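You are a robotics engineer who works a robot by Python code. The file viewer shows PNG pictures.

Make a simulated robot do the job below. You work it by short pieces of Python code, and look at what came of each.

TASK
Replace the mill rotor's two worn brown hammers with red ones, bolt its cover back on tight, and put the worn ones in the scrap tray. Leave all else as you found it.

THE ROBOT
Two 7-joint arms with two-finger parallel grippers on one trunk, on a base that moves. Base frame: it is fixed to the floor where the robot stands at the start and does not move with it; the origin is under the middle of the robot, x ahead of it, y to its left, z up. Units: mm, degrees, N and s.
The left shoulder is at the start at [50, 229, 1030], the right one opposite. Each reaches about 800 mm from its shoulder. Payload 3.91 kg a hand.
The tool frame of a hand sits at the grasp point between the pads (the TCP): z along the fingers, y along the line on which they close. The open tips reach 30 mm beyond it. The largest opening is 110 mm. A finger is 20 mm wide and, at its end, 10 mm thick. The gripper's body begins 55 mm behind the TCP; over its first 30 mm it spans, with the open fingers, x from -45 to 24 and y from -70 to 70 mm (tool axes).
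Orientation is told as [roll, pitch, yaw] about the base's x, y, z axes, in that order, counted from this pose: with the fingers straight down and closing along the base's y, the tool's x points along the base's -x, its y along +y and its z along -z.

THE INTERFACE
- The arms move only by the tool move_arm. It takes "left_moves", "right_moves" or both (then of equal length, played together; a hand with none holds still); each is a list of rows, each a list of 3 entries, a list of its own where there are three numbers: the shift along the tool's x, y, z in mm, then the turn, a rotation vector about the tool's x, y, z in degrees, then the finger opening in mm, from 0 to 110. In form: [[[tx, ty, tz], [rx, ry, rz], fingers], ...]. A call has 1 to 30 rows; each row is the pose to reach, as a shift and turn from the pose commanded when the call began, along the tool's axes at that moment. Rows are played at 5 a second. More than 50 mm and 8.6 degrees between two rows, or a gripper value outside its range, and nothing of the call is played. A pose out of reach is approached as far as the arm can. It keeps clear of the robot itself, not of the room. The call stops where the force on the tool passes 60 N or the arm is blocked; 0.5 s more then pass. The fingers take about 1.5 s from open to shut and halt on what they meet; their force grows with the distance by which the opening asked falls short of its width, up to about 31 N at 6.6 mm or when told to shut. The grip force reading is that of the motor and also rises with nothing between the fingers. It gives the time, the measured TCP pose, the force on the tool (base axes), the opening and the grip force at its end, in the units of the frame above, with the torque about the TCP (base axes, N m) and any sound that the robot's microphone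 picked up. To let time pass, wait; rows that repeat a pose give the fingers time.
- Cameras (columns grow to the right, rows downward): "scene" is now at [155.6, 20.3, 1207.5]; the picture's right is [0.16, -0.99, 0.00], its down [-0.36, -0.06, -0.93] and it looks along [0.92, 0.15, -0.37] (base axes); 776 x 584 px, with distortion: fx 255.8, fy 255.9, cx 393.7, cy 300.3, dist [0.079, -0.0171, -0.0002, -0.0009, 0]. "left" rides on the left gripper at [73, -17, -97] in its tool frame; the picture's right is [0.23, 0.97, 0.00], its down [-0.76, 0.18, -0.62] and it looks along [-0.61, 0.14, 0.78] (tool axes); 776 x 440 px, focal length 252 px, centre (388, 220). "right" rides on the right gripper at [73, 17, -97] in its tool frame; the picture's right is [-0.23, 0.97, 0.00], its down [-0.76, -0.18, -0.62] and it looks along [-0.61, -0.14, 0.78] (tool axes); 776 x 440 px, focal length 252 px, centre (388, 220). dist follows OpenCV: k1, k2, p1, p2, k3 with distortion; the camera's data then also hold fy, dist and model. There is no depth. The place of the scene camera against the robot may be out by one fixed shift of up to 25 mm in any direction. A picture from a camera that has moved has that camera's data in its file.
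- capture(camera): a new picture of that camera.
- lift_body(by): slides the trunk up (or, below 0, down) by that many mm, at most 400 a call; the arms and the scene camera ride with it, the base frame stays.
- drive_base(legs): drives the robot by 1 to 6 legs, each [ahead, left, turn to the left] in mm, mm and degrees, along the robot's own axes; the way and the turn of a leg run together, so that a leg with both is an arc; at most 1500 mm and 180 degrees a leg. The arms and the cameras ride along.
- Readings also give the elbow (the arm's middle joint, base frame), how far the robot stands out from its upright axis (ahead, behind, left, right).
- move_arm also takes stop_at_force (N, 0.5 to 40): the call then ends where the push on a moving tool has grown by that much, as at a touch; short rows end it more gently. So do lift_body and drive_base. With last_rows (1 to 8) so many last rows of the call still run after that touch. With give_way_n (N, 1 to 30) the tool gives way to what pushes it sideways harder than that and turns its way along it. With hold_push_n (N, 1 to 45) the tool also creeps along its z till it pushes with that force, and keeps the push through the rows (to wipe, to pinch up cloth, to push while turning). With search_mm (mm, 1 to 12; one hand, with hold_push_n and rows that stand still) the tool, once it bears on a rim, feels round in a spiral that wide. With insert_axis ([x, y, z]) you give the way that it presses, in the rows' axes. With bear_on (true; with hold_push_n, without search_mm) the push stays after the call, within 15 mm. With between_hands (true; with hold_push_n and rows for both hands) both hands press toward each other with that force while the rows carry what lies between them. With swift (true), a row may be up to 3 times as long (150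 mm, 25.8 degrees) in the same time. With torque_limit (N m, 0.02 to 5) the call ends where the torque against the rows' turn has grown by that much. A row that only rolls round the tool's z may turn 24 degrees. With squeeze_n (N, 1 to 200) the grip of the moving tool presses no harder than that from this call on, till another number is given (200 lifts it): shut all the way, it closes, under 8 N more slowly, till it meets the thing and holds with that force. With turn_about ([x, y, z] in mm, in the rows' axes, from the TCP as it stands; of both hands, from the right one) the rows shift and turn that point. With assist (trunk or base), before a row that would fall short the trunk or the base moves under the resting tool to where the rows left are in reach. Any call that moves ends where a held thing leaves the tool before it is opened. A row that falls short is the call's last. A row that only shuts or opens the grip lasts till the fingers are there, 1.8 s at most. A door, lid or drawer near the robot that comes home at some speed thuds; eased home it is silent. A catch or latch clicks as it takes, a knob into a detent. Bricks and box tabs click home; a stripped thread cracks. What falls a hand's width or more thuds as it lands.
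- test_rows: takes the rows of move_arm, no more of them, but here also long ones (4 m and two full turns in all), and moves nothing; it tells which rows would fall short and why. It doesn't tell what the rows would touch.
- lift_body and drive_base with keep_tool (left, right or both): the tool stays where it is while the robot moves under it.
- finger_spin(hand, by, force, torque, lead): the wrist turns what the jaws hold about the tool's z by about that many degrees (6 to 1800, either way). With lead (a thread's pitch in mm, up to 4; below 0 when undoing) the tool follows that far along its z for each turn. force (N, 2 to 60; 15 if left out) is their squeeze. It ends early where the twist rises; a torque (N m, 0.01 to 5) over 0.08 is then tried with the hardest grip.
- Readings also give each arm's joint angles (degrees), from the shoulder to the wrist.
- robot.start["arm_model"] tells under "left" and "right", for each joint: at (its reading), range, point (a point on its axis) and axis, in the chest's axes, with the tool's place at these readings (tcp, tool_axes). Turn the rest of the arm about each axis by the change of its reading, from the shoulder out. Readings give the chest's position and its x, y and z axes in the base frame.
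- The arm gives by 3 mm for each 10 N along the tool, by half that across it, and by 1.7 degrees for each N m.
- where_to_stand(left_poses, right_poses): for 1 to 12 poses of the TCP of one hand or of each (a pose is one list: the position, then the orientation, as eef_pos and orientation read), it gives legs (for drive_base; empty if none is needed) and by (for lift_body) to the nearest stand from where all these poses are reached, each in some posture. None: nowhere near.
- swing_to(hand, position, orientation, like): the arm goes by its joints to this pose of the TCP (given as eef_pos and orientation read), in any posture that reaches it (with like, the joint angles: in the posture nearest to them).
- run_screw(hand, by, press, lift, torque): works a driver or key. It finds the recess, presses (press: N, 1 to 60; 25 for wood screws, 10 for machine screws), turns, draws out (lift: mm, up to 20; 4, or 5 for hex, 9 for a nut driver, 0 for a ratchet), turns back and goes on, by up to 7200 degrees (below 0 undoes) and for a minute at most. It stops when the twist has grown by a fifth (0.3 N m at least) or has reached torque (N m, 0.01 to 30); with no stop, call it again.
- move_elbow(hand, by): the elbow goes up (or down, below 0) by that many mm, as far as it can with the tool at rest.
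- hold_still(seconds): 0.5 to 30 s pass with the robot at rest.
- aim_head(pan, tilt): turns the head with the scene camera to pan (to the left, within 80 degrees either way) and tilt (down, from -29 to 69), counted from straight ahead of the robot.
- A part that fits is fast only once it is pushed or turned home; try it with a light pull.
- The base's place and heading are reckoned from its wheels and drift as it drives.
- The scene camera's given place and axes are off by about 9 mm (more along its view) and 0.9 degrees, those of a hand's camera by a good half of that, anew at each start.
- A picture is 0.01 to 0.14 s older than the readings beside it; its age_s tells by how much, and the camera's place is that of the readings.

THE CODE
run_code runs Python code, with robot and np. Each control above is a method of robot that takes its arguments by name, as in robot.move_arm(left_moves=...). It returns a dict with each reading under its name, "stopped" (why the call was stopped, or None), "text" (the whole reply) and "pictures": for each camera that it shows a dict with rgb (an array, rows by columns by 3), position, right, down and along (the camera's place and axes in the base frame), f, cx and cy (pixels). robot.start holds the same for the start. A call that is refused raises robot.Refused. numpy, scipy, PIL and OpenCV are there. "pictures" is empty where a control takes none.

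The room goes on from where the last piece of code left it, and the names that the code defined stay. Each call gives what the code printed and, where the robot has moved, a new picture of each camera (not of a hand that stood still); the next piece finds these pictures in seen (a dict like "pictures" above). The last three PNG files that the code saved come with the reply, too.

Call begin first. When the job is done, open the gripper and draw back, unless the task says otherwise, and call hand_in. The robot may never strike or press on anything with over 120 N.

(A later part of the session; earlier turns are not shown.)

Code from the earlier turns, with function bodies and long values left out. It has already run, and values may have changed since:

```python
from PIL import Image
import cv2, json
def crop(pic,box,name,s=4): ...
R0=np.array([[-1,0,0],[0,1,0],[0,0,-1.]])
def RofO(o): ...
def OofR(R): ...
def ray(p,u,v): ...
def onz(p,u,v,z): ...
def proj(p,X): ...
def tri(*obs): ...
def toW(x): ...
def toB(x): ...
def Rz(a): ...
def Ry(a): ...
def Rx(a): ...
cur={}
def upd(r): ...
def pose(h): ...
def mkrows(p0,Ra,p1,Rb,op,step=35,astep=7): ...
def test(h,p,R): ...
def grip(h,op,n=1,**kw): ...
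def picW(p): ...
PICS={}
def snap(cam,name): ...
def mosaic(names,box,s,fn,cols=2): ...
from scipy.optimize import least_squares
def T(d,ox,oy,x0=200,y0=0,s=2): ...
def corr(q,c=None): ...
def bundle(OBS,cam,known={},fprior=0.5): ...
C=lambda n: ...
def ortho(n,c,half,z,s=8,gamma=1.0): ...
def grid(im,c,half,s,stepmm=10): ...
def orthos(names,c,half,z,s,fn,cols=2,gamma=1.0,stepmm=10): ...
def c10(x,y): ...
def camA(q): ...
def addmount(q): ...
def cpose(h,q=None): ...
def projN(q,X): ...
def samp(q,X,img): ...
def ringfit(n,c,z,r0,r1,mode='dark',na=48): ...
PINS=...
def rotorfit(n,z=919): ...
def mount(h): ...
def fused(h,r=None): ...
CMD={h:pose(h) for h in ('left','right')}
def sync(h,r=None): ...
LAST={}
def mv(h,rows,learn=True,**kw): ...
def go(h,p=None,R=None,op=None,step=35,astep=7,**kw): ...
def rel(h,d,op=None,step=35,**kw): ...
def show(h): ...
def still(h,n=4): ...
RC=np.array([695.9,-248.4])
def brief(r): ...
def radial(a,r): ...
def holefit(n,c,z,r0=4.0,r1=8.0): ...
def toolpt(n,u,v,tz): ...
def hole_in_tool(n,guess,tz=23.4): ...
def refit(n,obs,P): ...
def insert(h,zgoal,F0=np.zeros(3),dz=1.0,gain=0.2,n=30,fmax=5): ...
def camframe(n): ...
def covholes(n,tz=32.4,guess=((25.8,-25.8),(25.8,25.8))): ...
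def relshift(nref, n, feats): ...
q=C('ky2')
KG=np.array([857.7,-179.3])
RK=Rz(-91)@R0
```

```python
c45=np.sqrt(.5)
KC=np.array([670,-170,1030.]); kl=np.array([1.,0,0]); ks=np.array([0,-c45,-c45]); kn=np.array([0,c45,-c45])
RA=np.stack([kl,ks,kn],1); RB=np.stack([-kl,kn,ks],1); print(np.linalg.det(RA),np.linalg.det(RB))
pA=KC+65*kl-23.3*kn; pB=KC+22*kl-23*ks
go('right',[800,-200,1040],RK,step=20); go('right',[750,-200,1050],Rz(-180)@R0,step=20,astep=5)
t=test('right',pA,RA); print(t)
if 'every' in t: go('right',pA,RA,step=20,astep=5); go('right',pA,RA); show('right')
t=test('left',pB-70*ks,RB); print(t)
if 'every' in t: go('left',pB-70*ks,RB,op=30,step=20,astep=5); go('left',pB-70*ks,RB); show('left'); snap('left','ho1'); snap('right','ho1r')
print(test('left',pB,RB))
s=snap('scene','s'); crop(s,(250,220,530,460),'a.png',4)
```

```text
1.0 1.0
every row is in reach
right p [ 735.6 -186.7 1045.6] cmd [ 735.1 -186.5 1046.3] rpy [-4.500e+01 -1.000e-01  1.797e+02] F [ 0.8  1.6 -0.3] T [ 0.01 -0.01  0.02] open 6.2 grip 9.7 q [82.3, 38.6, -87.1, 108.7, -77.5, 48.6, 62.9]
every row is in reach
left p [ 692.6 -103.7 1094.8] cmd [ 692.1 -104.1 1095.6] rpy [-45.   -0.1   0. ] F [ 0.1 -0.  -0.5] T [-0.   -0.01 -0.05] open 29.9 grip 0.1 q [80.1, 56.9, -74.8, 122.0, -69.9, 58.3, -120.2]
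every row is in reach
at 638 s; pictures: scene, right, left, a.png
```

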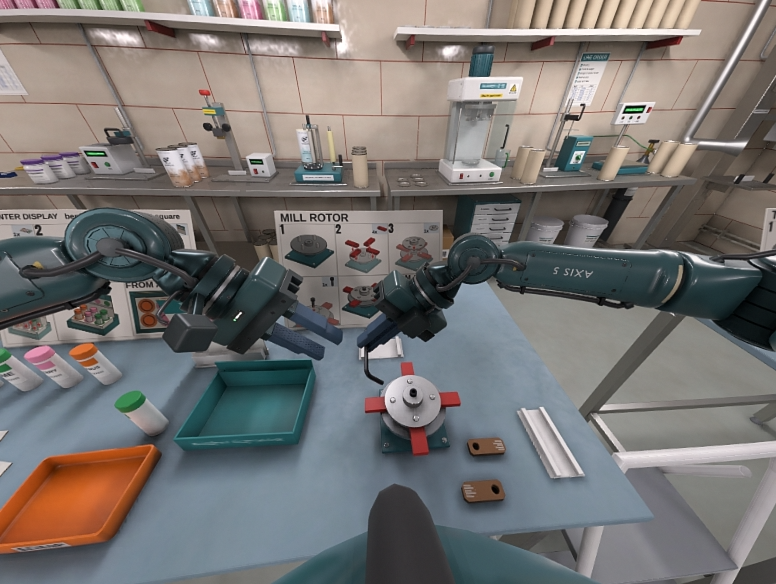

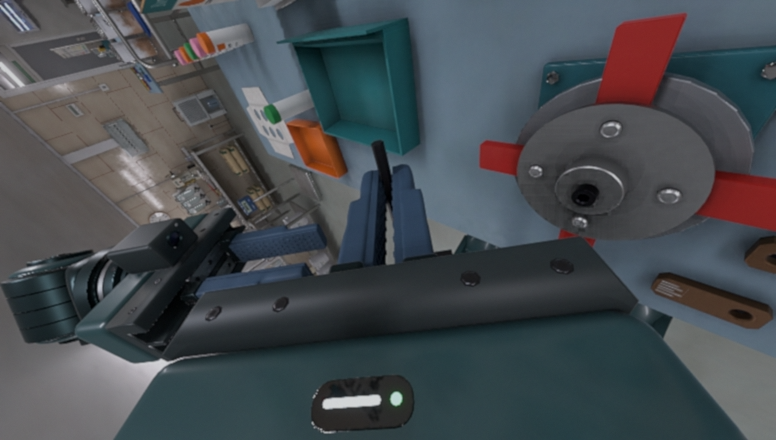

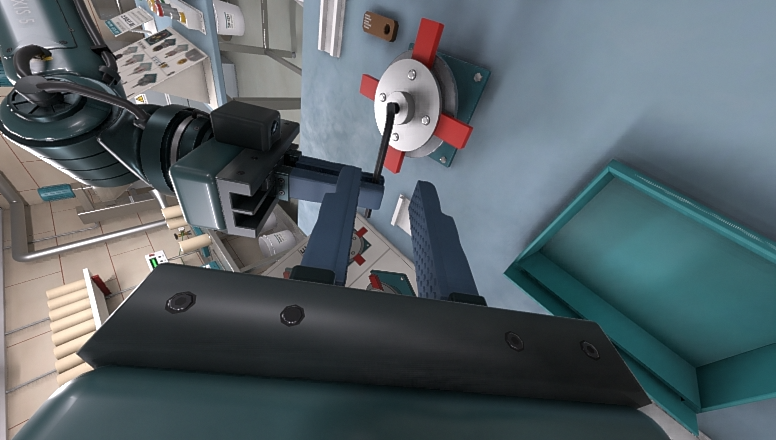

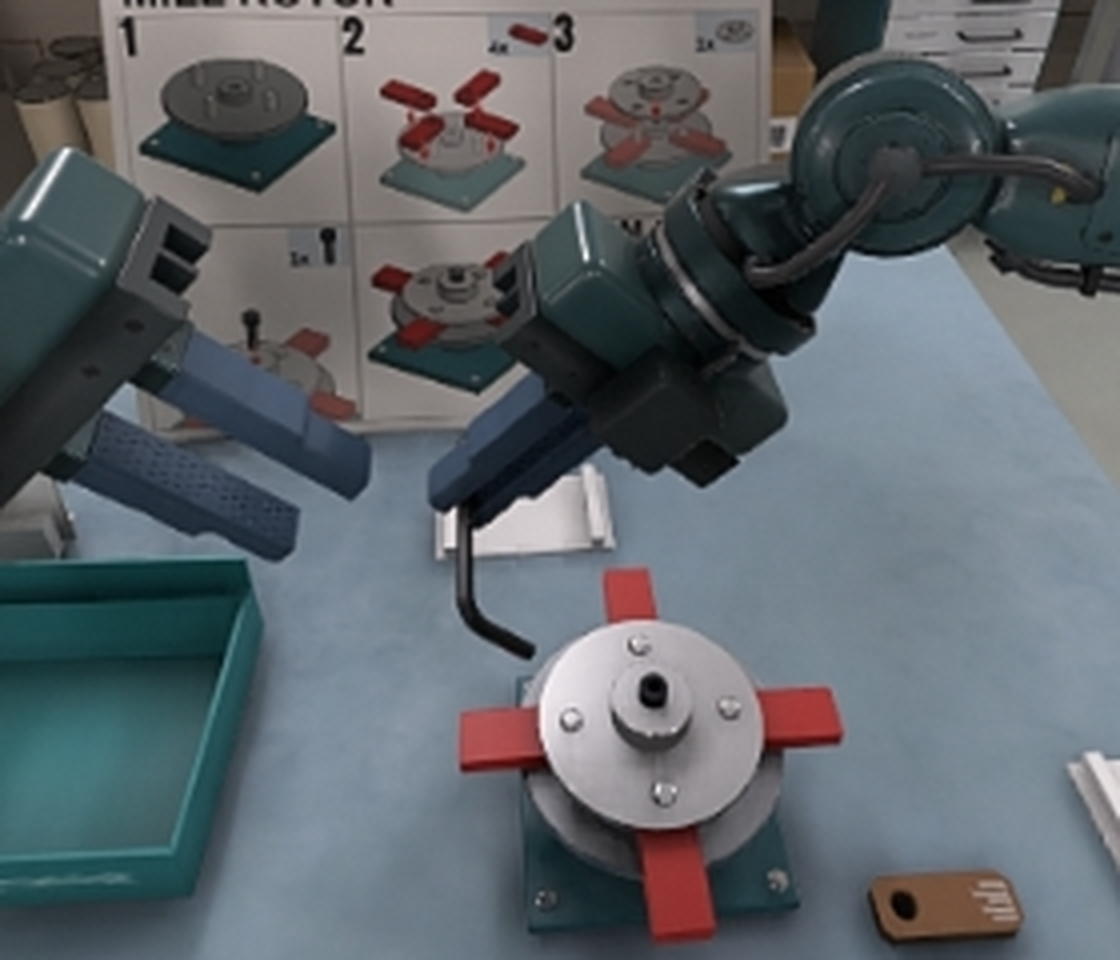

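```python
def keypts(Cn,l,s):
    pts=[Cn+l*93,Cn+l*9]+[Cn+l*9+s*9-9*(s*np.cos(a)+l*np.sin(a)) for a in np.linspace(0,np.pi/2,6)]+[Cn+s*33]
    return np.array(pts)
def overlay(n,pts,box,s,fn=None,col=(0,255,0)):
    im=np.array(Image.fromarray(PICS[n]['rgb']).crop(box).resize(((box[2]-box[0])*s,(box[3]-box[1])*s),Image.LANCZOS))
    im=(255*(im/255.)**0.7).astype('u1')
    uv=(np.array([proj(C(n),X) for X in pts])-box[:2])*s
    cv2.polylines(im,[uv.astype('i4')],False,col,1)
    if fn: Image.fromarray(im).save(fn)
    return im
r=go('left',pB-25*ks,RB,step=6,stop_at_force=3); show('left'); snap('left','ho2')
a=overlay('ho1',keypts(KC,kl,ks),(320,80,460,260),5); b=overlay('ho2',keypts(KC,kl,ks),(320,80,460,260),5)
Image.fromarray(np.hstack([a,b])).save('a.png')
s=snap('scene','s'); crop(s,(250,220,530,460),'b.png',4)
```

```text
left p [ 693.3 -136.9 1064.4] cmd [ 692.2 -136.2 1064. ] rpy [-45.   -0.1   0. ] F [ 0.7  0.1 -1. ] T [0.01 0.01 0.  ] open 29.9 grip 0.1 q [77.5, 51.2, -78.2, 121.2, -77.4, 54.0, -116.0]
at 640 s; pictures: scene, left, a.png, b.png
```

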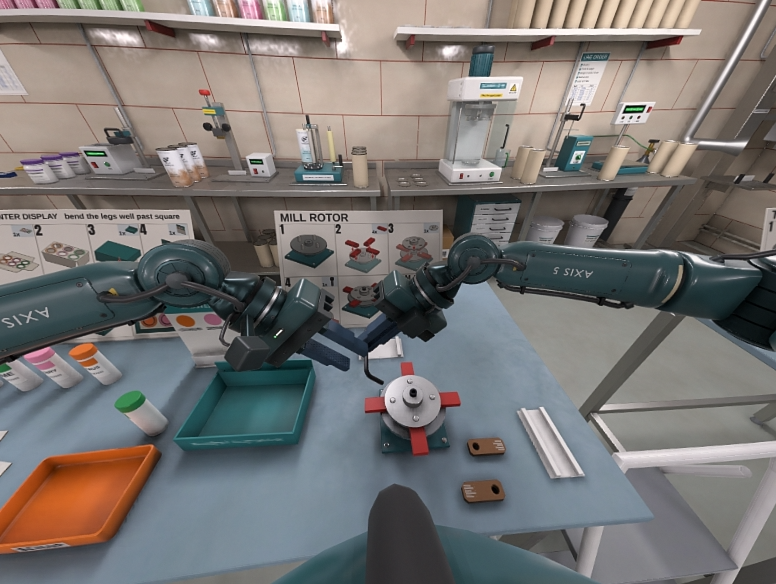

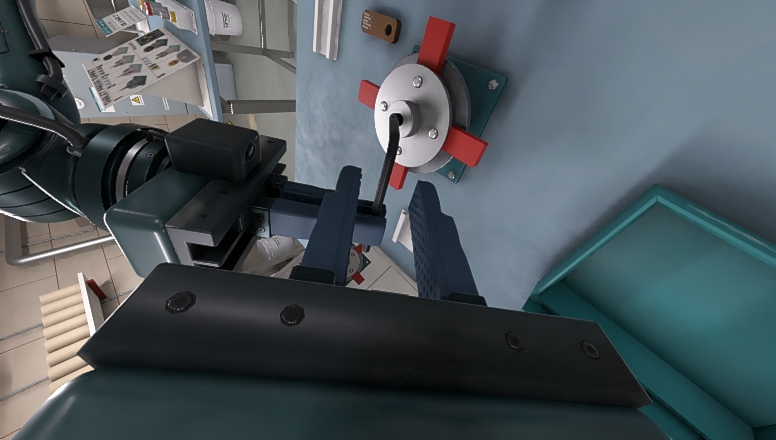

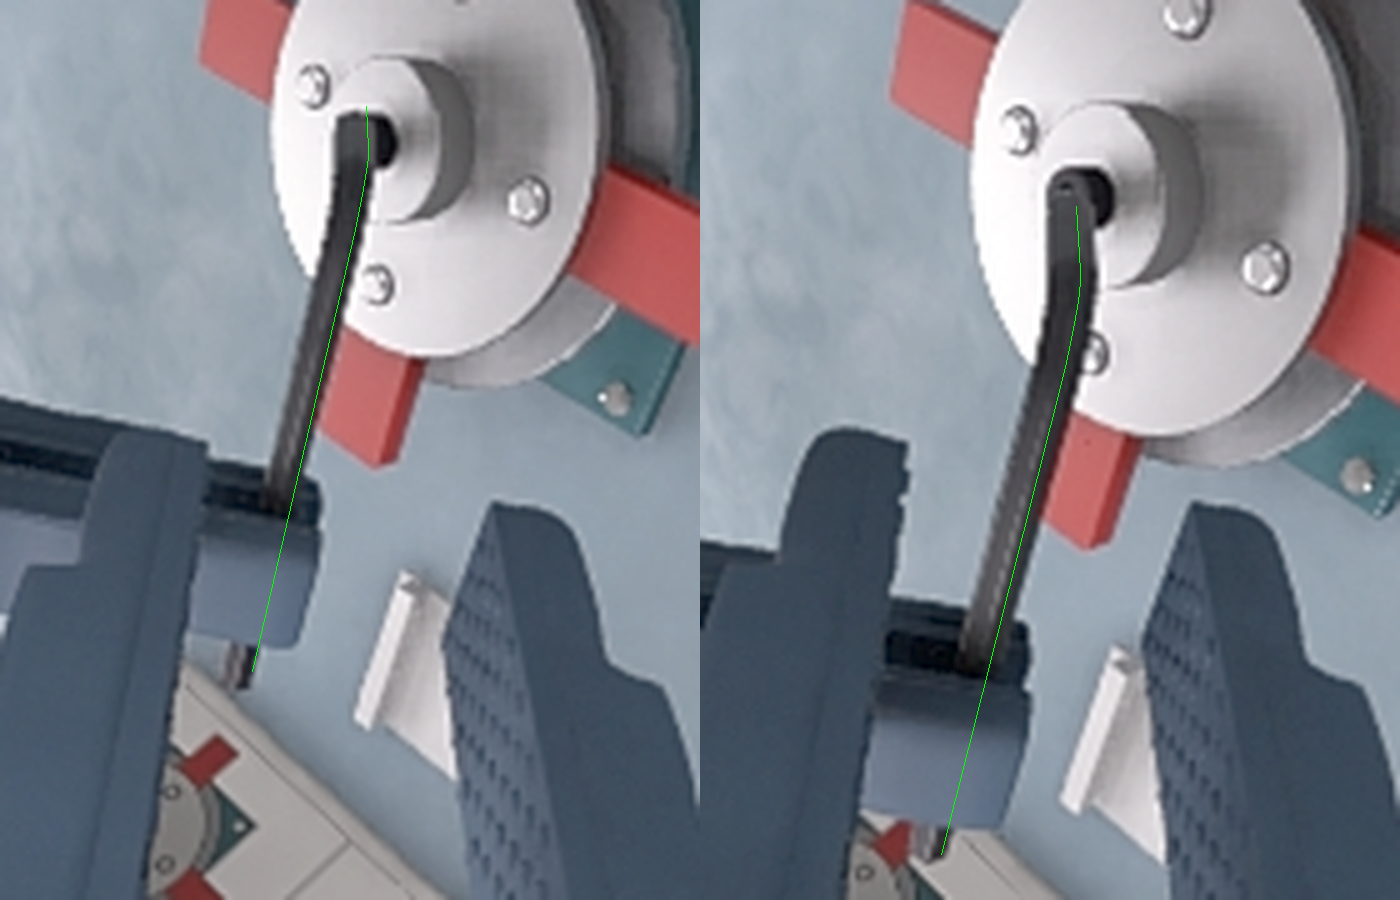

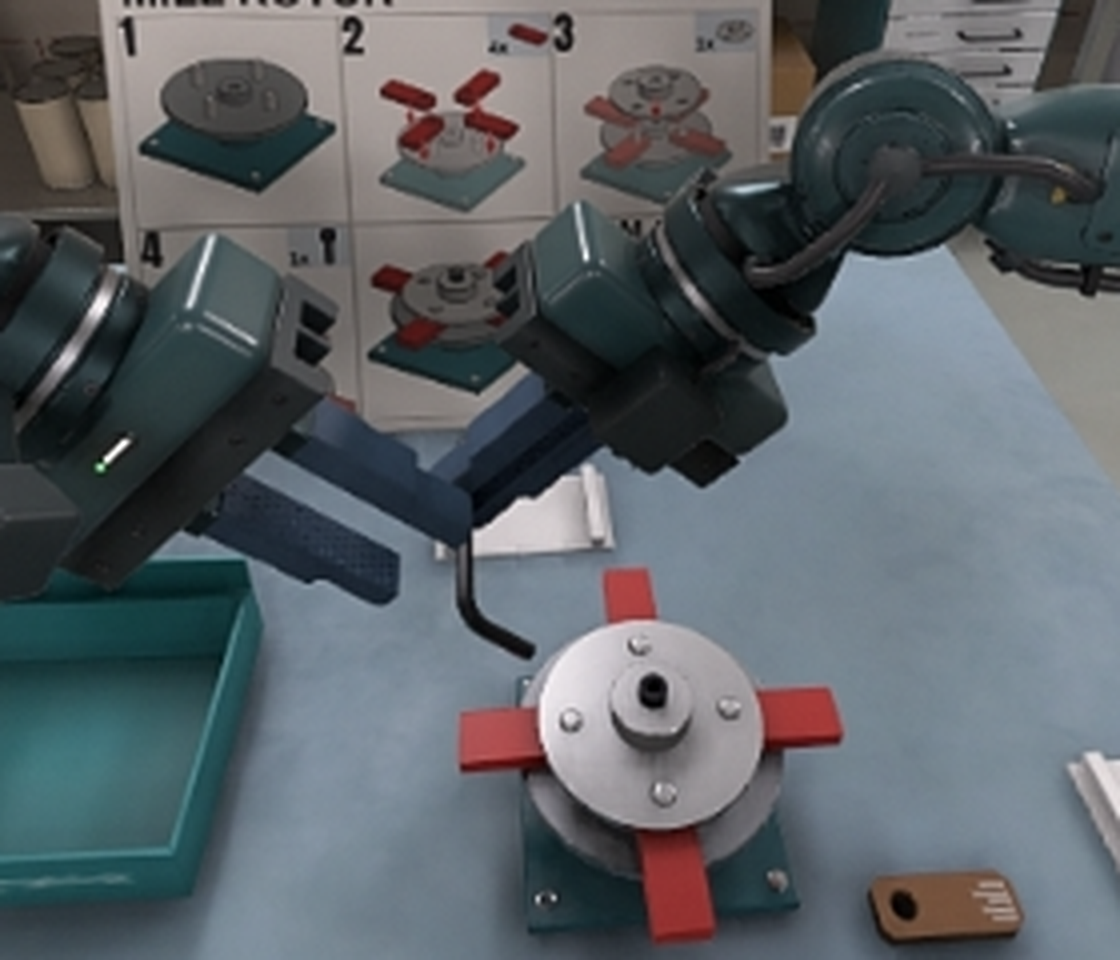

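```python
pB2=pB+3*ks-1.3*kn
print(test('left',pB2,RB))
r=go('left',pB2,RB,step=3,stop_at_force=3); show('left'); snap('left','ho3')
a=overlay('ho3',keypts(KC-1.3*kn,kl,ks),(320,80,460,260),5,'a.png')
s=snap('scene','s'); crop(s,(250,220,530,460),'b.png',4)
```

```text
every row is in reach
left p [ 691.6 -158.8 1045.1] cmd [ 691.9 -157.1 1045.1] rpy [-45.   -0.1   0. ] F [-0.4 -0.7 -0.2] T [-0.01  0.02  0.02] open 29.9 grip 0.0 q [75.8, 47.3, -80.3, 120.4, -82.6, 51.5, -112.9]
at 643 s; pictures: scene, left, a.png, b.png
```

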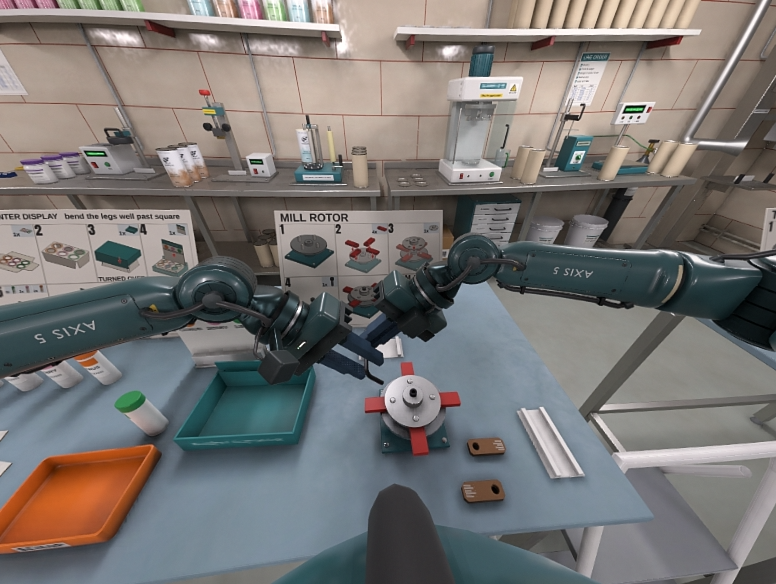

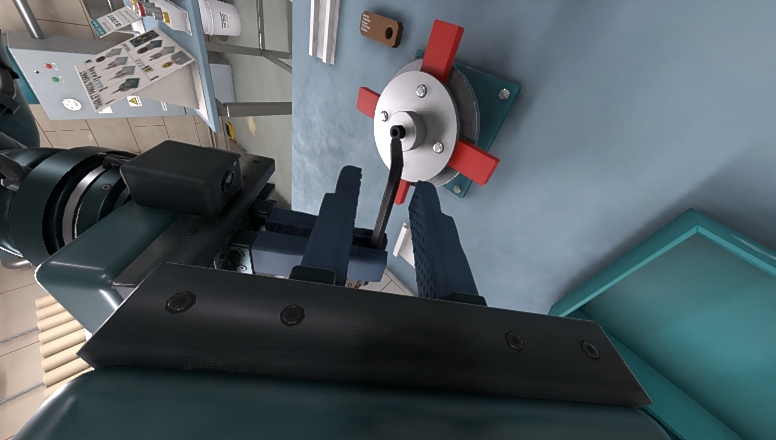

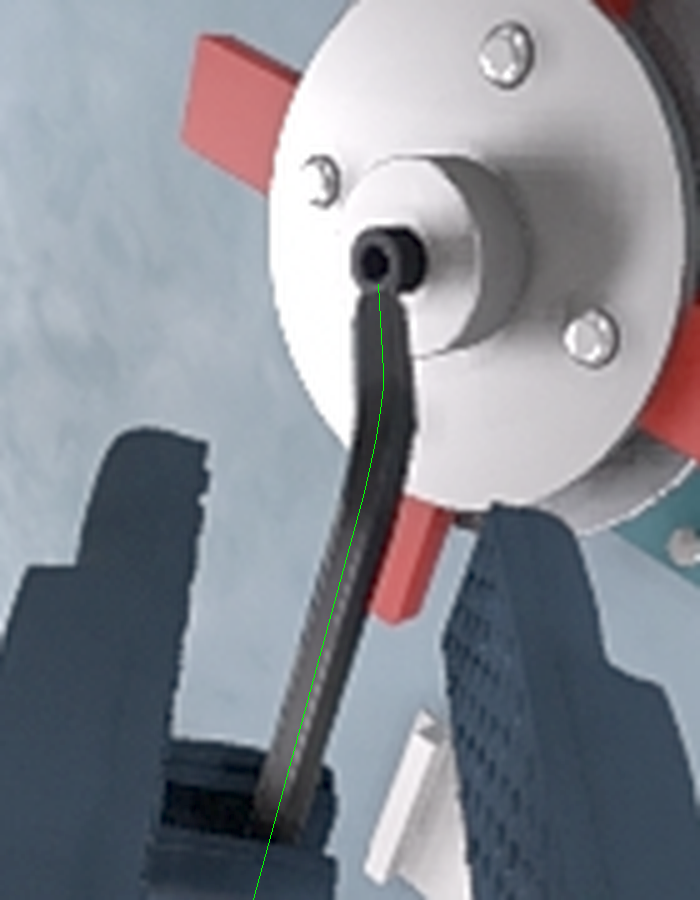

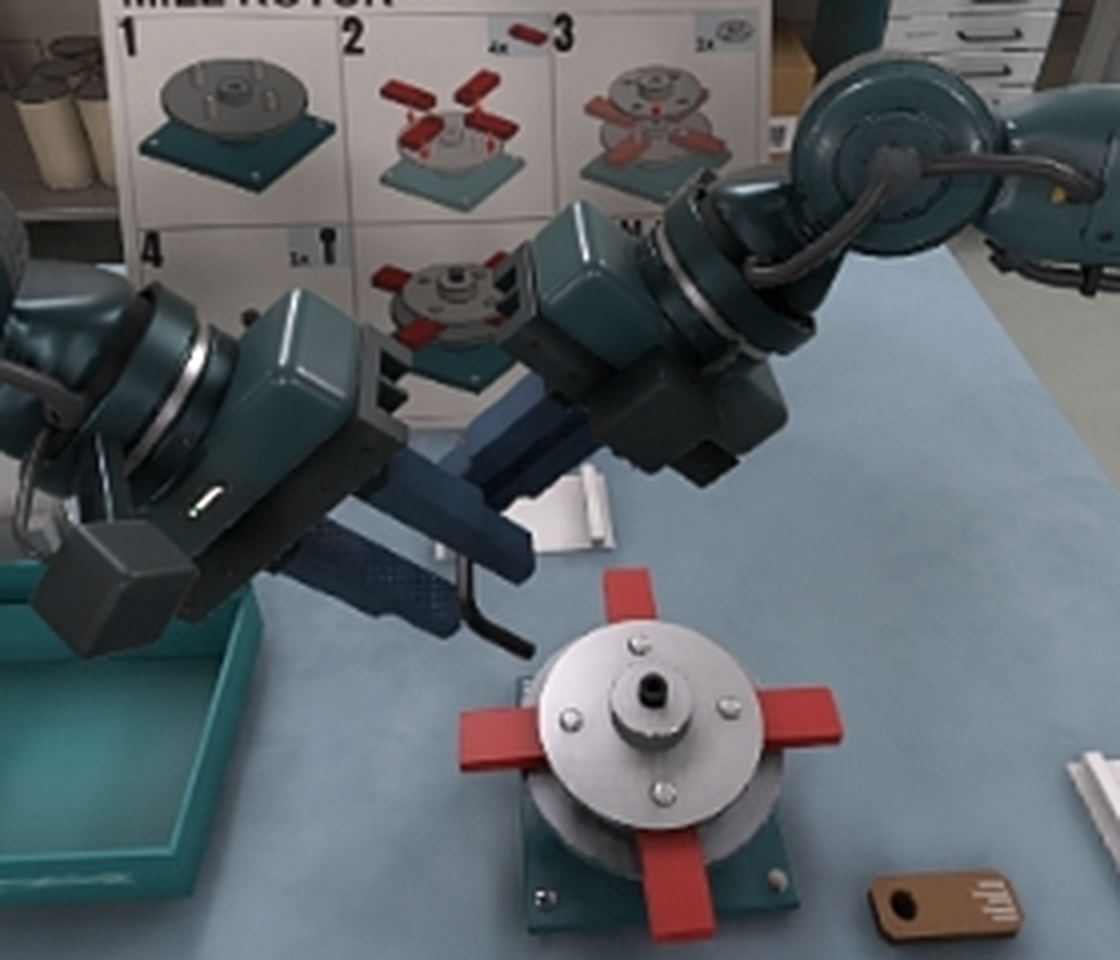

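```python
mv('left',[[[0,0.6,0],[0,0,0],30]]*2,learn=False)
grip('left',0,3,learn=False); show('left'); print(still('left')); snap('left','ho4')
HO_B=(CMD['left'][0].copy(),CMD['left'][1].copy()); HO_A=(CMD['right'][0].copy(),CMD['right'][1].copy())
if 4.5<cur['left_opening']<7.5 and cur['left_grip_force']>8:
    grip('right',24,2,learn=False); snap('left','ho5'); show('right')
    rel('right',-60*kn,step=8); show('right'); snap('left','ho6'); snap('right','ho6r')
    mosaic(['ho4','ho5','ho6'],(330,100,450,260),4,'a.png',3)
```

```text
left p [ 692.5 -158.3 1045.6] cmd [ 691.9 -156.7 1044.6] rpy [-45.   -0.1  -0.1] F [-0.   0.3  0.3] T [-0.01 -0.02 -0.02] open 4.9 grip 31.5 q [75.8, 47.5, -80.3, 120.5, -82.4, 51.6, -113.2]
(array([ 0.39720461, -0.50222355,  0.3       ]), array([-0.00375336, -0.06071171, -0.01      ]))
right p [ 734.7 -186.3 1046.8] cmd [ 735.1 -186.5 1046.3] rpy [-4.480e+01 -1.000e-01  1.798e+02] F [ 0.5 -0.4 -0.3] T [0.   0.02 0.01] open 24.4 grip 0.1 q [82.7, 38.6, -86.8, 108.7, -77.1, 49.0, 63.0]
right p [ 736.8 -228.5 1089.6] cmd [ 735.4 -228.9 1088.9] rpy [-4.480e+01 -1.000e-01  1.798e+02] F [-0.  -0.6  0.4] T [ 0.    0.02 -0.01] open 24.4 grip 0.0 q [85.5, 45.5, -82.3, 110.8, -70.1, 55.2, 59.3]
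at 648 s; pictures: scene, right, left, a.png
```

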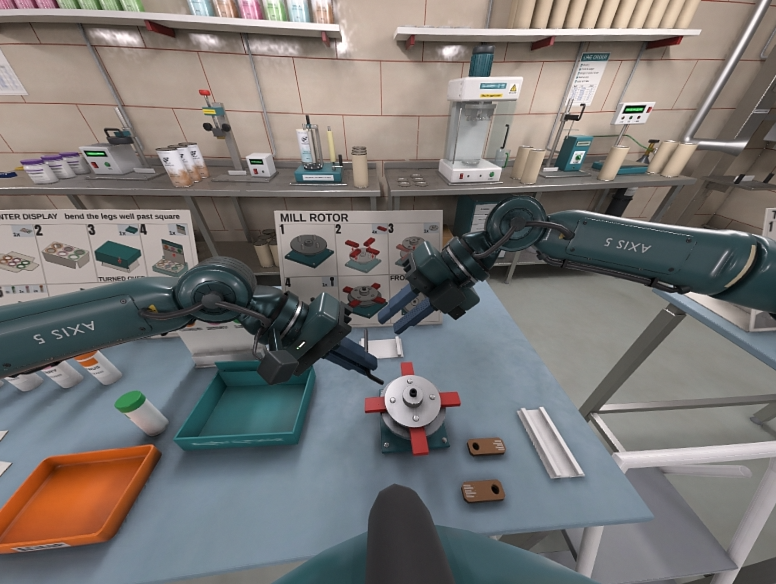

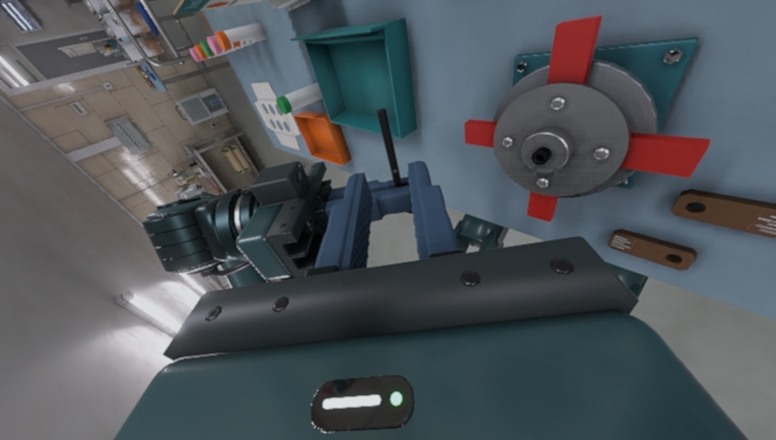

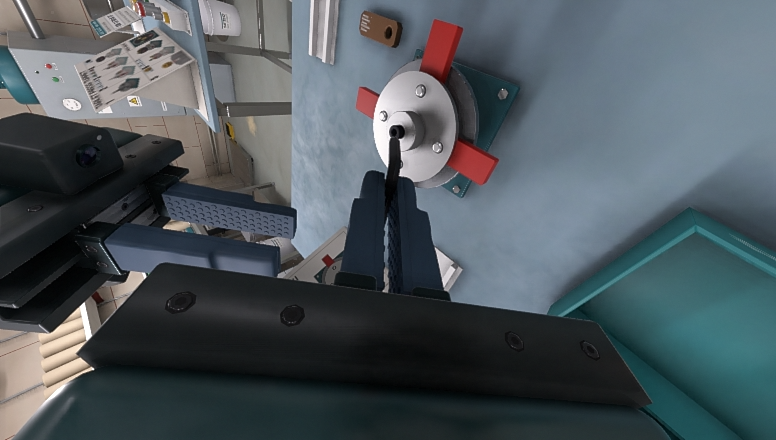

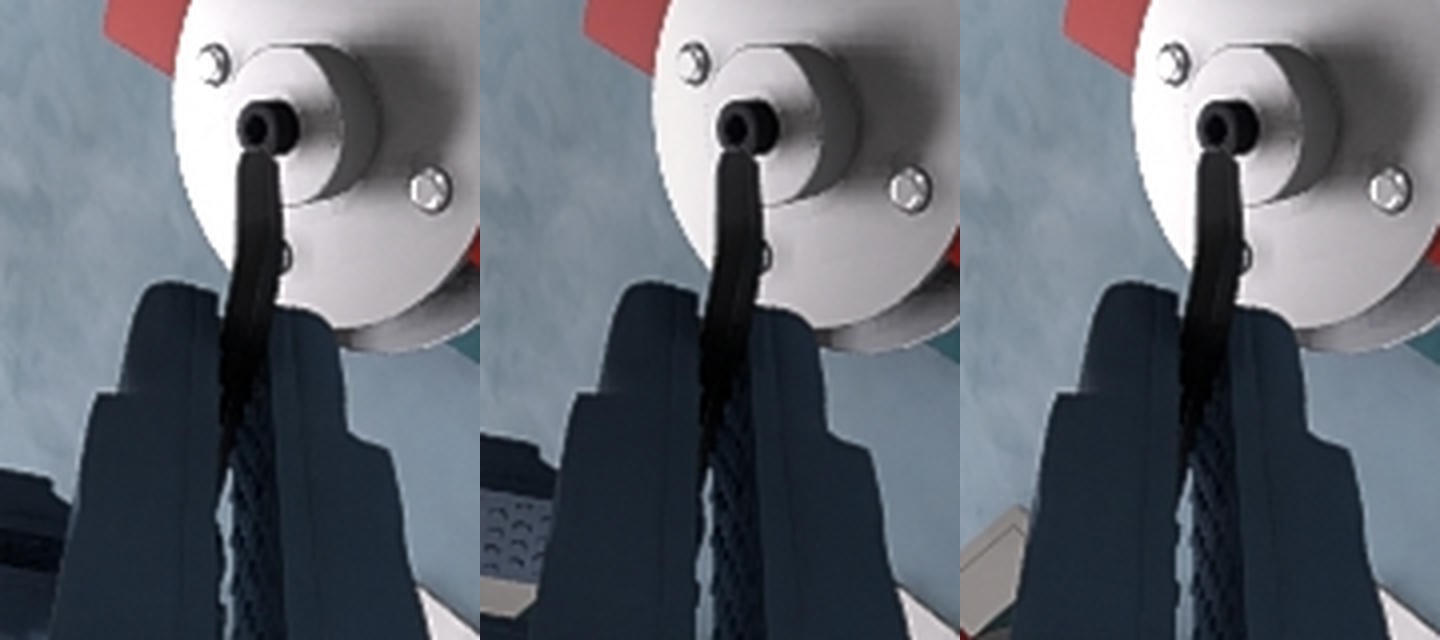

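```python
rel('right',[20,-200,20],step=25,op=110)
TIP=np.array([22.,0,53.])
def keypose(psi,xy,ztip,tip=None):
    tip=TIP if tip is None else tip
    R=Rz(psi)@R0; return np.array([*xy,ztip])-R@tip,R
go('left',[705,-200,1060],Rz(-13)@R0,step=15,astep=5)
go('left',*keypose(-13,RC,975),step=15); go('left',*keypose(-13,RC,953),step=5); go('left',*keypose(-13,RC,952)); show('left'); snap('left','w1'); snap('right','w1r')
def hexpts(n,tip,z,af=6.0):
    p,R=camframe(n); a=np.radians(np.arange(7)*60.)
    return np.array([p+R@np.array([tip[0]+af/np.sqrt(3)*np.cos(t),tip[1]+af/np.sqrt(3)*np.sin(t),z]) for t in a])
def keyover(n,tip,box=(365,105,425,185),s=12):
    return overlay(n,np.vstack([hexpts(n,tip,tip[2]),hexpts(n,tip,tip[2]-22)]),box,s)
Image.fromarray(keyover('w1',TIP)).save('a.png')
```

```text
left p [ 716.2 -254.3 1005.2] cmd [ 717.2 -253.5 1005. ] rpy [  0.1  -0.2 -13.1] F [ 0.3 -0.2  0.2] T [-0.02 -0.01 -0.01] open 4.9 grip 30.9 q [91.9, 3.9, -95.4, 89.4, -88.1, 84.7, -107.6]
at 656 s; pictures: scene, right, left, a.png
```

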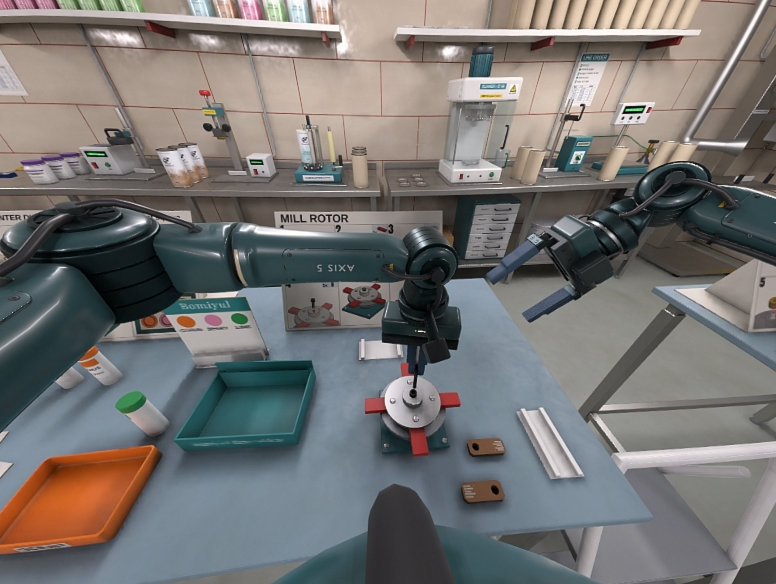

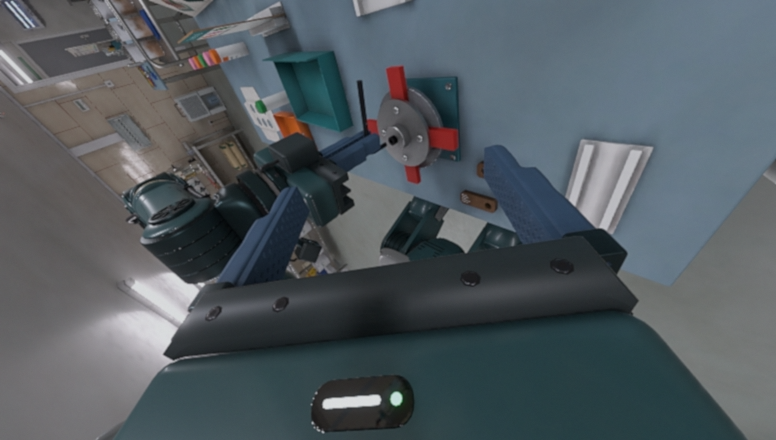

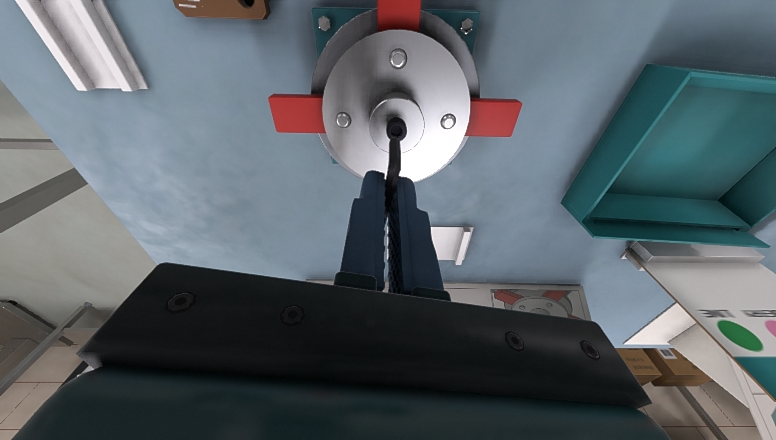

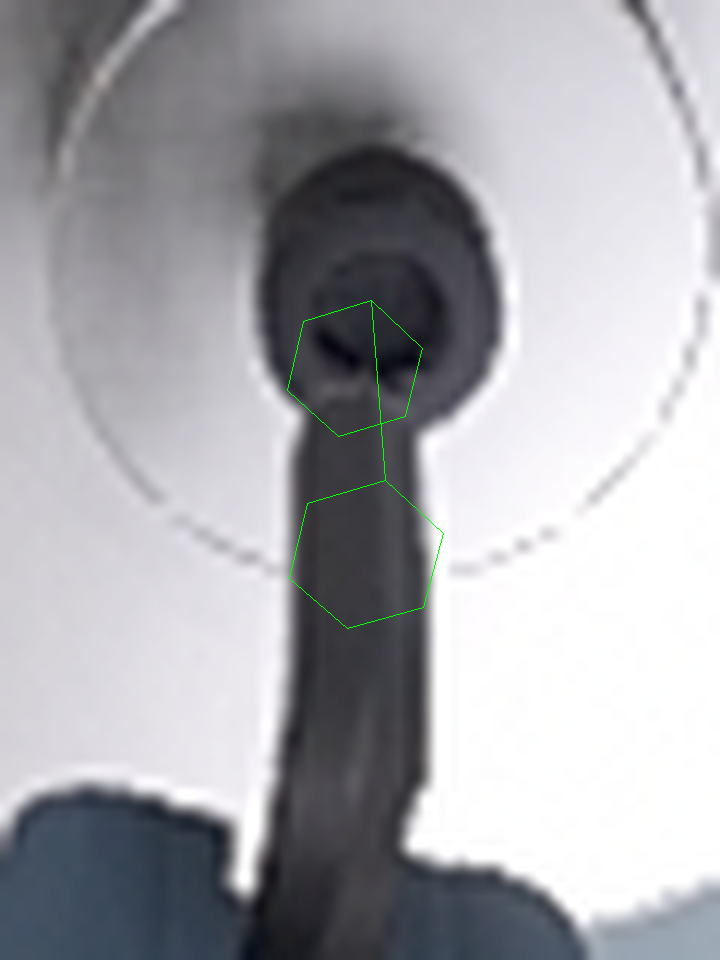

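```python
go('left',*keypose(-13,RC+np.array([-3,-13]),948)); go('left',*keypose(-13,RC+np.array([-3,-13]),945)); snap('left','w2'); show('left')
r=rel('left',[0,0,-18],step=0.6,stop_at_force=1.2); show('left'); print(pose('left')[0]); print(still('left')); snap('left','w3'); snap('right','w3r')
zs=[]
for i in range(3):
    rel('left',[0,0,0.5],learn=False); zs.append(LAST['left'][0][2]-0.5*(i+1))
print(np.round(zs,1))
rel('left',[0,0,14])
Image.fromarray(np.hstack([keyover('w2',TIP),keyover('w3',TIP)])).save('a.png')
```

```text
left p [ 712.1 -265.3  997.6] cmd [ 714.  -266.2  997.9] rpy [  0.1  -0.2 -13.1] F [-0.6 -0.2 -0.4] T [-0.   -0.01 -0.02] open 4.9 grip 31.0 q [91.2, 1.9, -95.9, 87.9, -88.6, 84.2, -107.0]
STOP stopped in row 23 (left hand): the force on the tool changed by as much as was asked; the commanded pose now lies on the row's line, as far along as the tool got
left p [ 714.9 -266.1  986. ] cmd [ 714.9 -266.1  986. ] rpy [  0.1  -0.2 -13.1] F [ 0.5 -0.   0.6] T [0.02 0.01 0.03] open 4.9 grip 31.0 q [90.0, 1.6, -96.9, 87.2, -89.7, 83.2, -107.3]
[ 714.85583815 -266.12842889  986.        ]
(array([-0.80199116,  0.08252384,  0.5       ]), array([-0.01723789,  0.01424272, -0.03      ]))
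[986.3 986.  985.4]
at 666 s; pictures: scene, left, a.png
```

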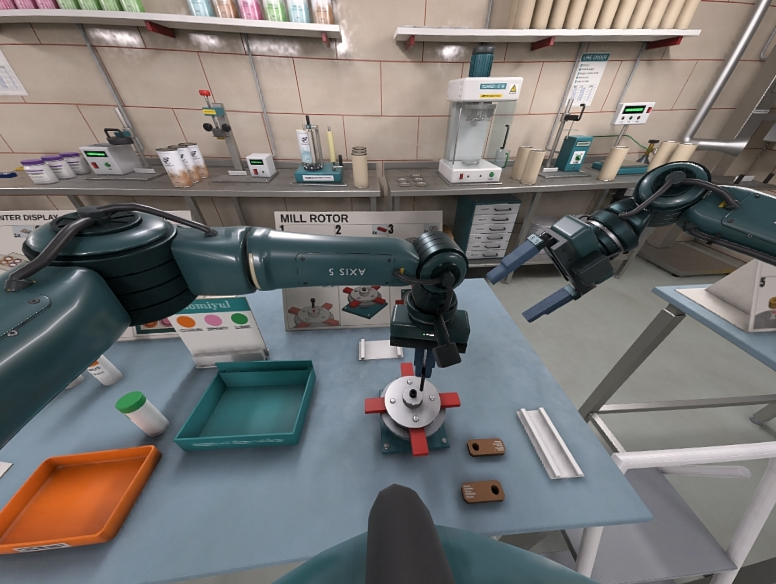

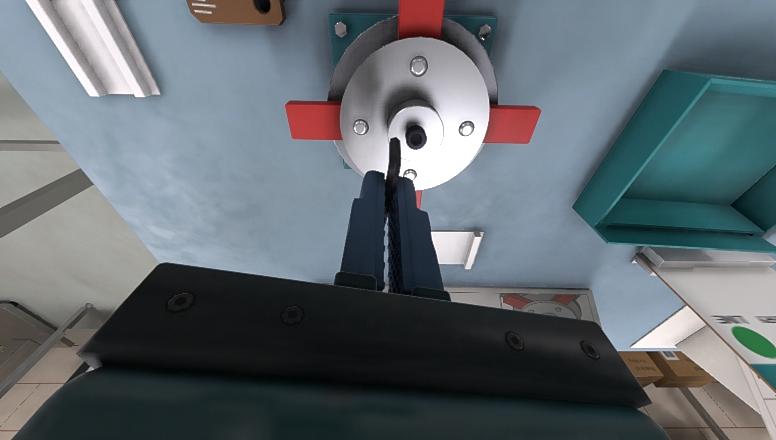

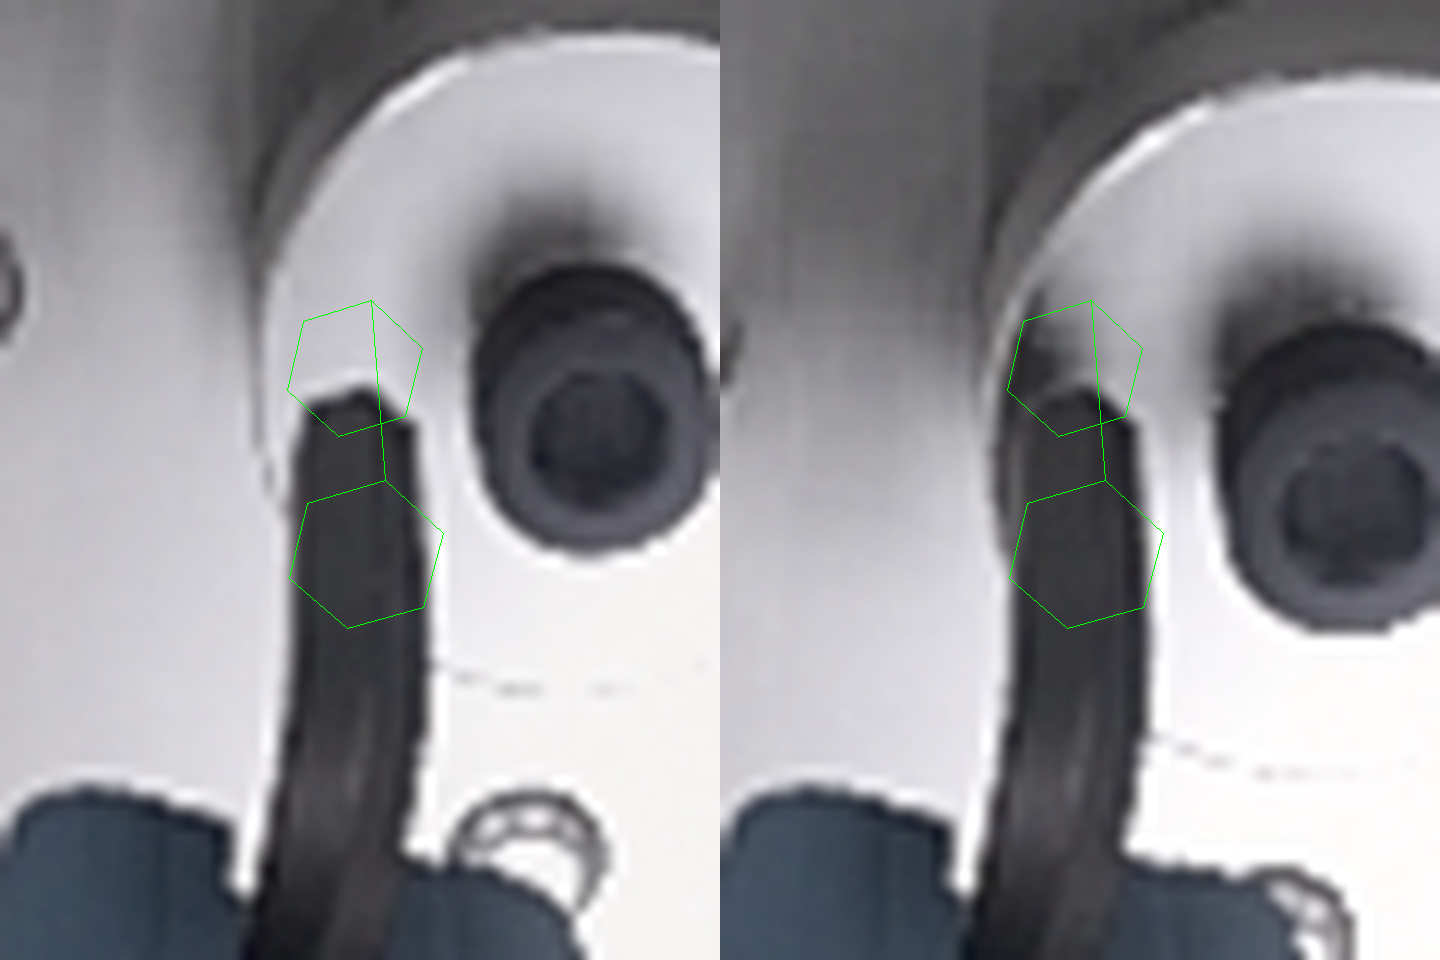

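```python
TIPA=toolpt('w2',394.6,142.1,52.0); print(TIPA)
go('left',[*CMD['left'][0][:2],995.5],Rz(-13)@R0); still('left'); snap('left','w4'); show('left')
def socket_in_tool(n,guess,tz,r0=2.2,r1=4.8):
    p,R=camframe(n); X=p+R@np.array([*guess,tz]); q=C(n); g=q['rgb'].astype(float).mean(2); c=X[:2].copy(); na=48
    for it in range(3):
        a=np.linspace(0,2*np.pi,na,endpoint=False); rr=np.linspace(r0,r1,50)
        Y=np.stack([c[0]+np.cos(a)[:,None]*rr,c[1]+np.sin(a)[:,None]*rr,np.full((na,50),X[2])],-1)
        k=np.gradient(samp(q,Y,g),axis=1).argmax(1); P=Y[np.arange(na),k,:2]
        s=least_squares(lambda x:np.linalg.norm(P-x[:2],axis=1)-x[2],[*c,3.5],loss='cauchy',f_scale=0.25); c=s.x[:2]
    return R.T@(np.array([*c,X[2]])-p),s.x[2]
p,R=camframe('w4'); g=R.T@(np.array([*RC,942])-p); print(g)
sk,rr=socket_in_tool('w4',g[:2]+[-1,0],53.5); print(sk,rr)
Image.fromarray(overlay('w4',np.vstack([hexpts('w4',TIPA,52,5.6),hexpts('w4',sk,53.5,6.3)]),(375,115,435,175),14)).save('a.png')
```

```text
[18.68602206  0.81183584 52.        ]
left p [ 713.  -266.1  994.9] cmd [ 713.8 -266.4  995.4] rpy [  0.    0.4 -12.5] F [-0.2  0.3 -0.7] T [ 0.03  0.01 -0.01] open 4.9 grip 30.7 q [90.7, 1.6, -96.0, 87.2, -88.6, 84.2, -107.0]
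[19.85691266 14.30993945 53.36365236]
[19.90967108 14.29829823 53.50810238] 3.754795421737799
at 667 s; pictures: scene, left, a.png
```

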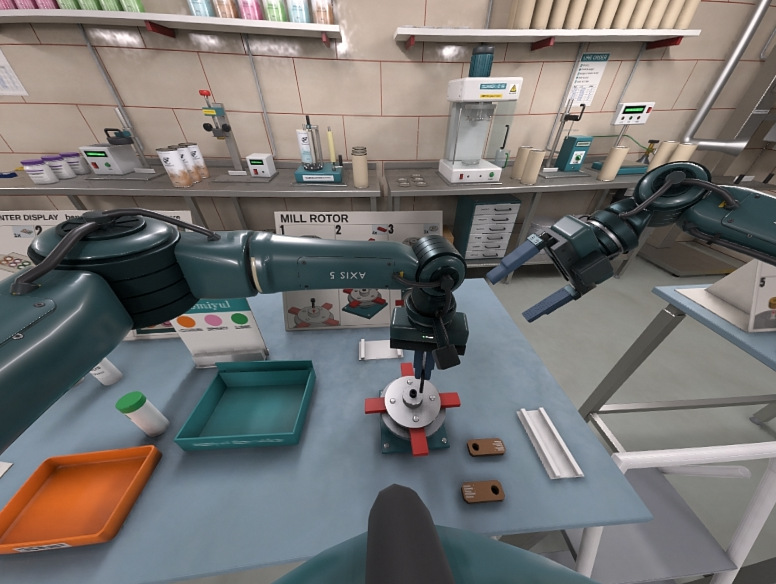

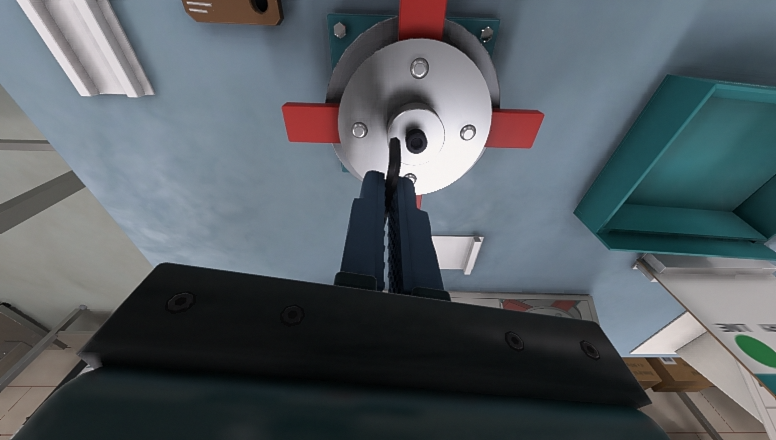

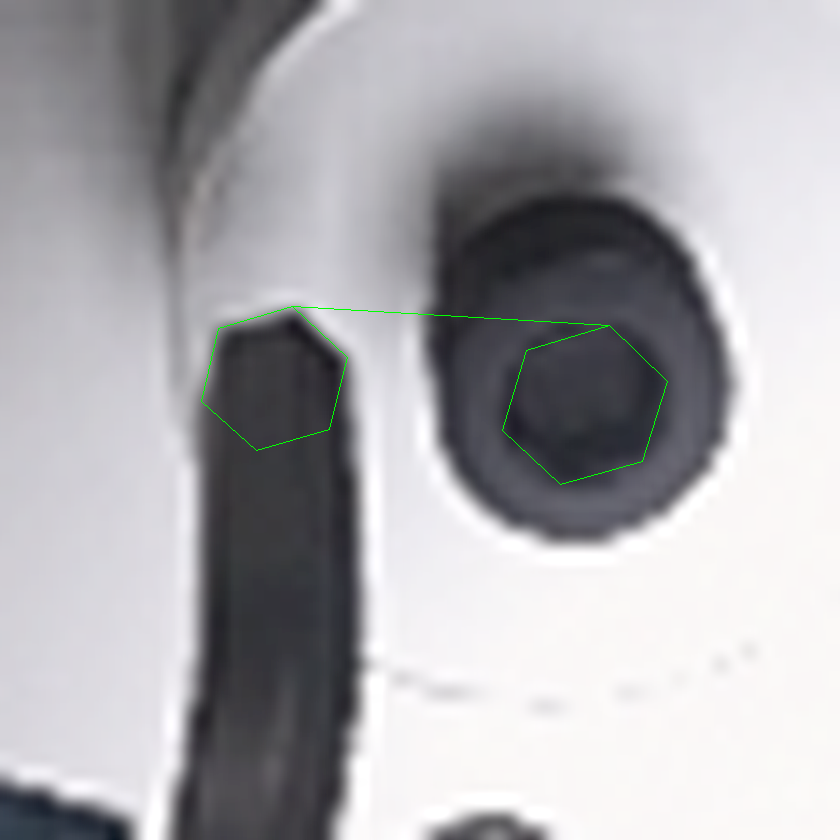

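```python
mv('left',[[[0,0,-1],[0,0,0],0],[[0.65,6.75,-1],[0,0,0],0],[[1.3,13.5,-1],[0,0,0],0],[[1.3,13.5,0],[0,0,0],0],[[1.3,13.5,0],[0,0,0],0]],learn=False); still('left'); snap('left','w5'); show('left')
def circ(n,c,z,r):
    p,R=camframe(n); a=np.linspace(0,2*np.pi,40)
    return np.array([p+R@np.array([c[0]+r*np.cos(t),c[1]+r*np.sin(t),z]) for t in a])
def pins_in_tool(n,ztop):
    # rotor centre in tool frame from the three visible cover holes
    p,R=camframe(n); c0=p+R@np.array([*TIPA[:2],ztop+22]); P=[]
    for k in 'NLR':
        x=ringfit(n,c0[:2]+PINS[k]-np.array([696.3,-248.2]),c0[2],3.0,7.5); x=ringfit(n,x,c0[2],3.6,6.5); P.append(x[:2]-(PINS[k]-np.array([696.3,-248.2])))
    P=np.array(P); return (R.T@(np.array([*P.mean(0),c0[2]])-p)).round(2), (P[1]-P[2]).round(2)
print(pins_in_tool('w5',53.5))
Image.fromarray(overlay('w5',np.vstack([hexpts('w5',TIPA,52,5.6),circ('w5',TIPA,53.5,6.5),circ('w5',TIPA,61.5,18)]),(360,100,430,170),14)).save('a.png')
```

```text
left p [ 716.5 -254.8  994.4] cmd [ 715.5 -252.9  995.4] rpy [  0.    0.4 -12.5] F [ 0.4 -0.2  0.6] T [0. 0. 0.] open 4.9 grip 30.8 q [90.8, 3.9, -96.1, 89.0, -88.7, 84.1, -107.5]
(array([19.85,  1.2 , 75.51]), array([0.18, 0.03]))
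at 669 s; pictures: scene, left, a.png
```

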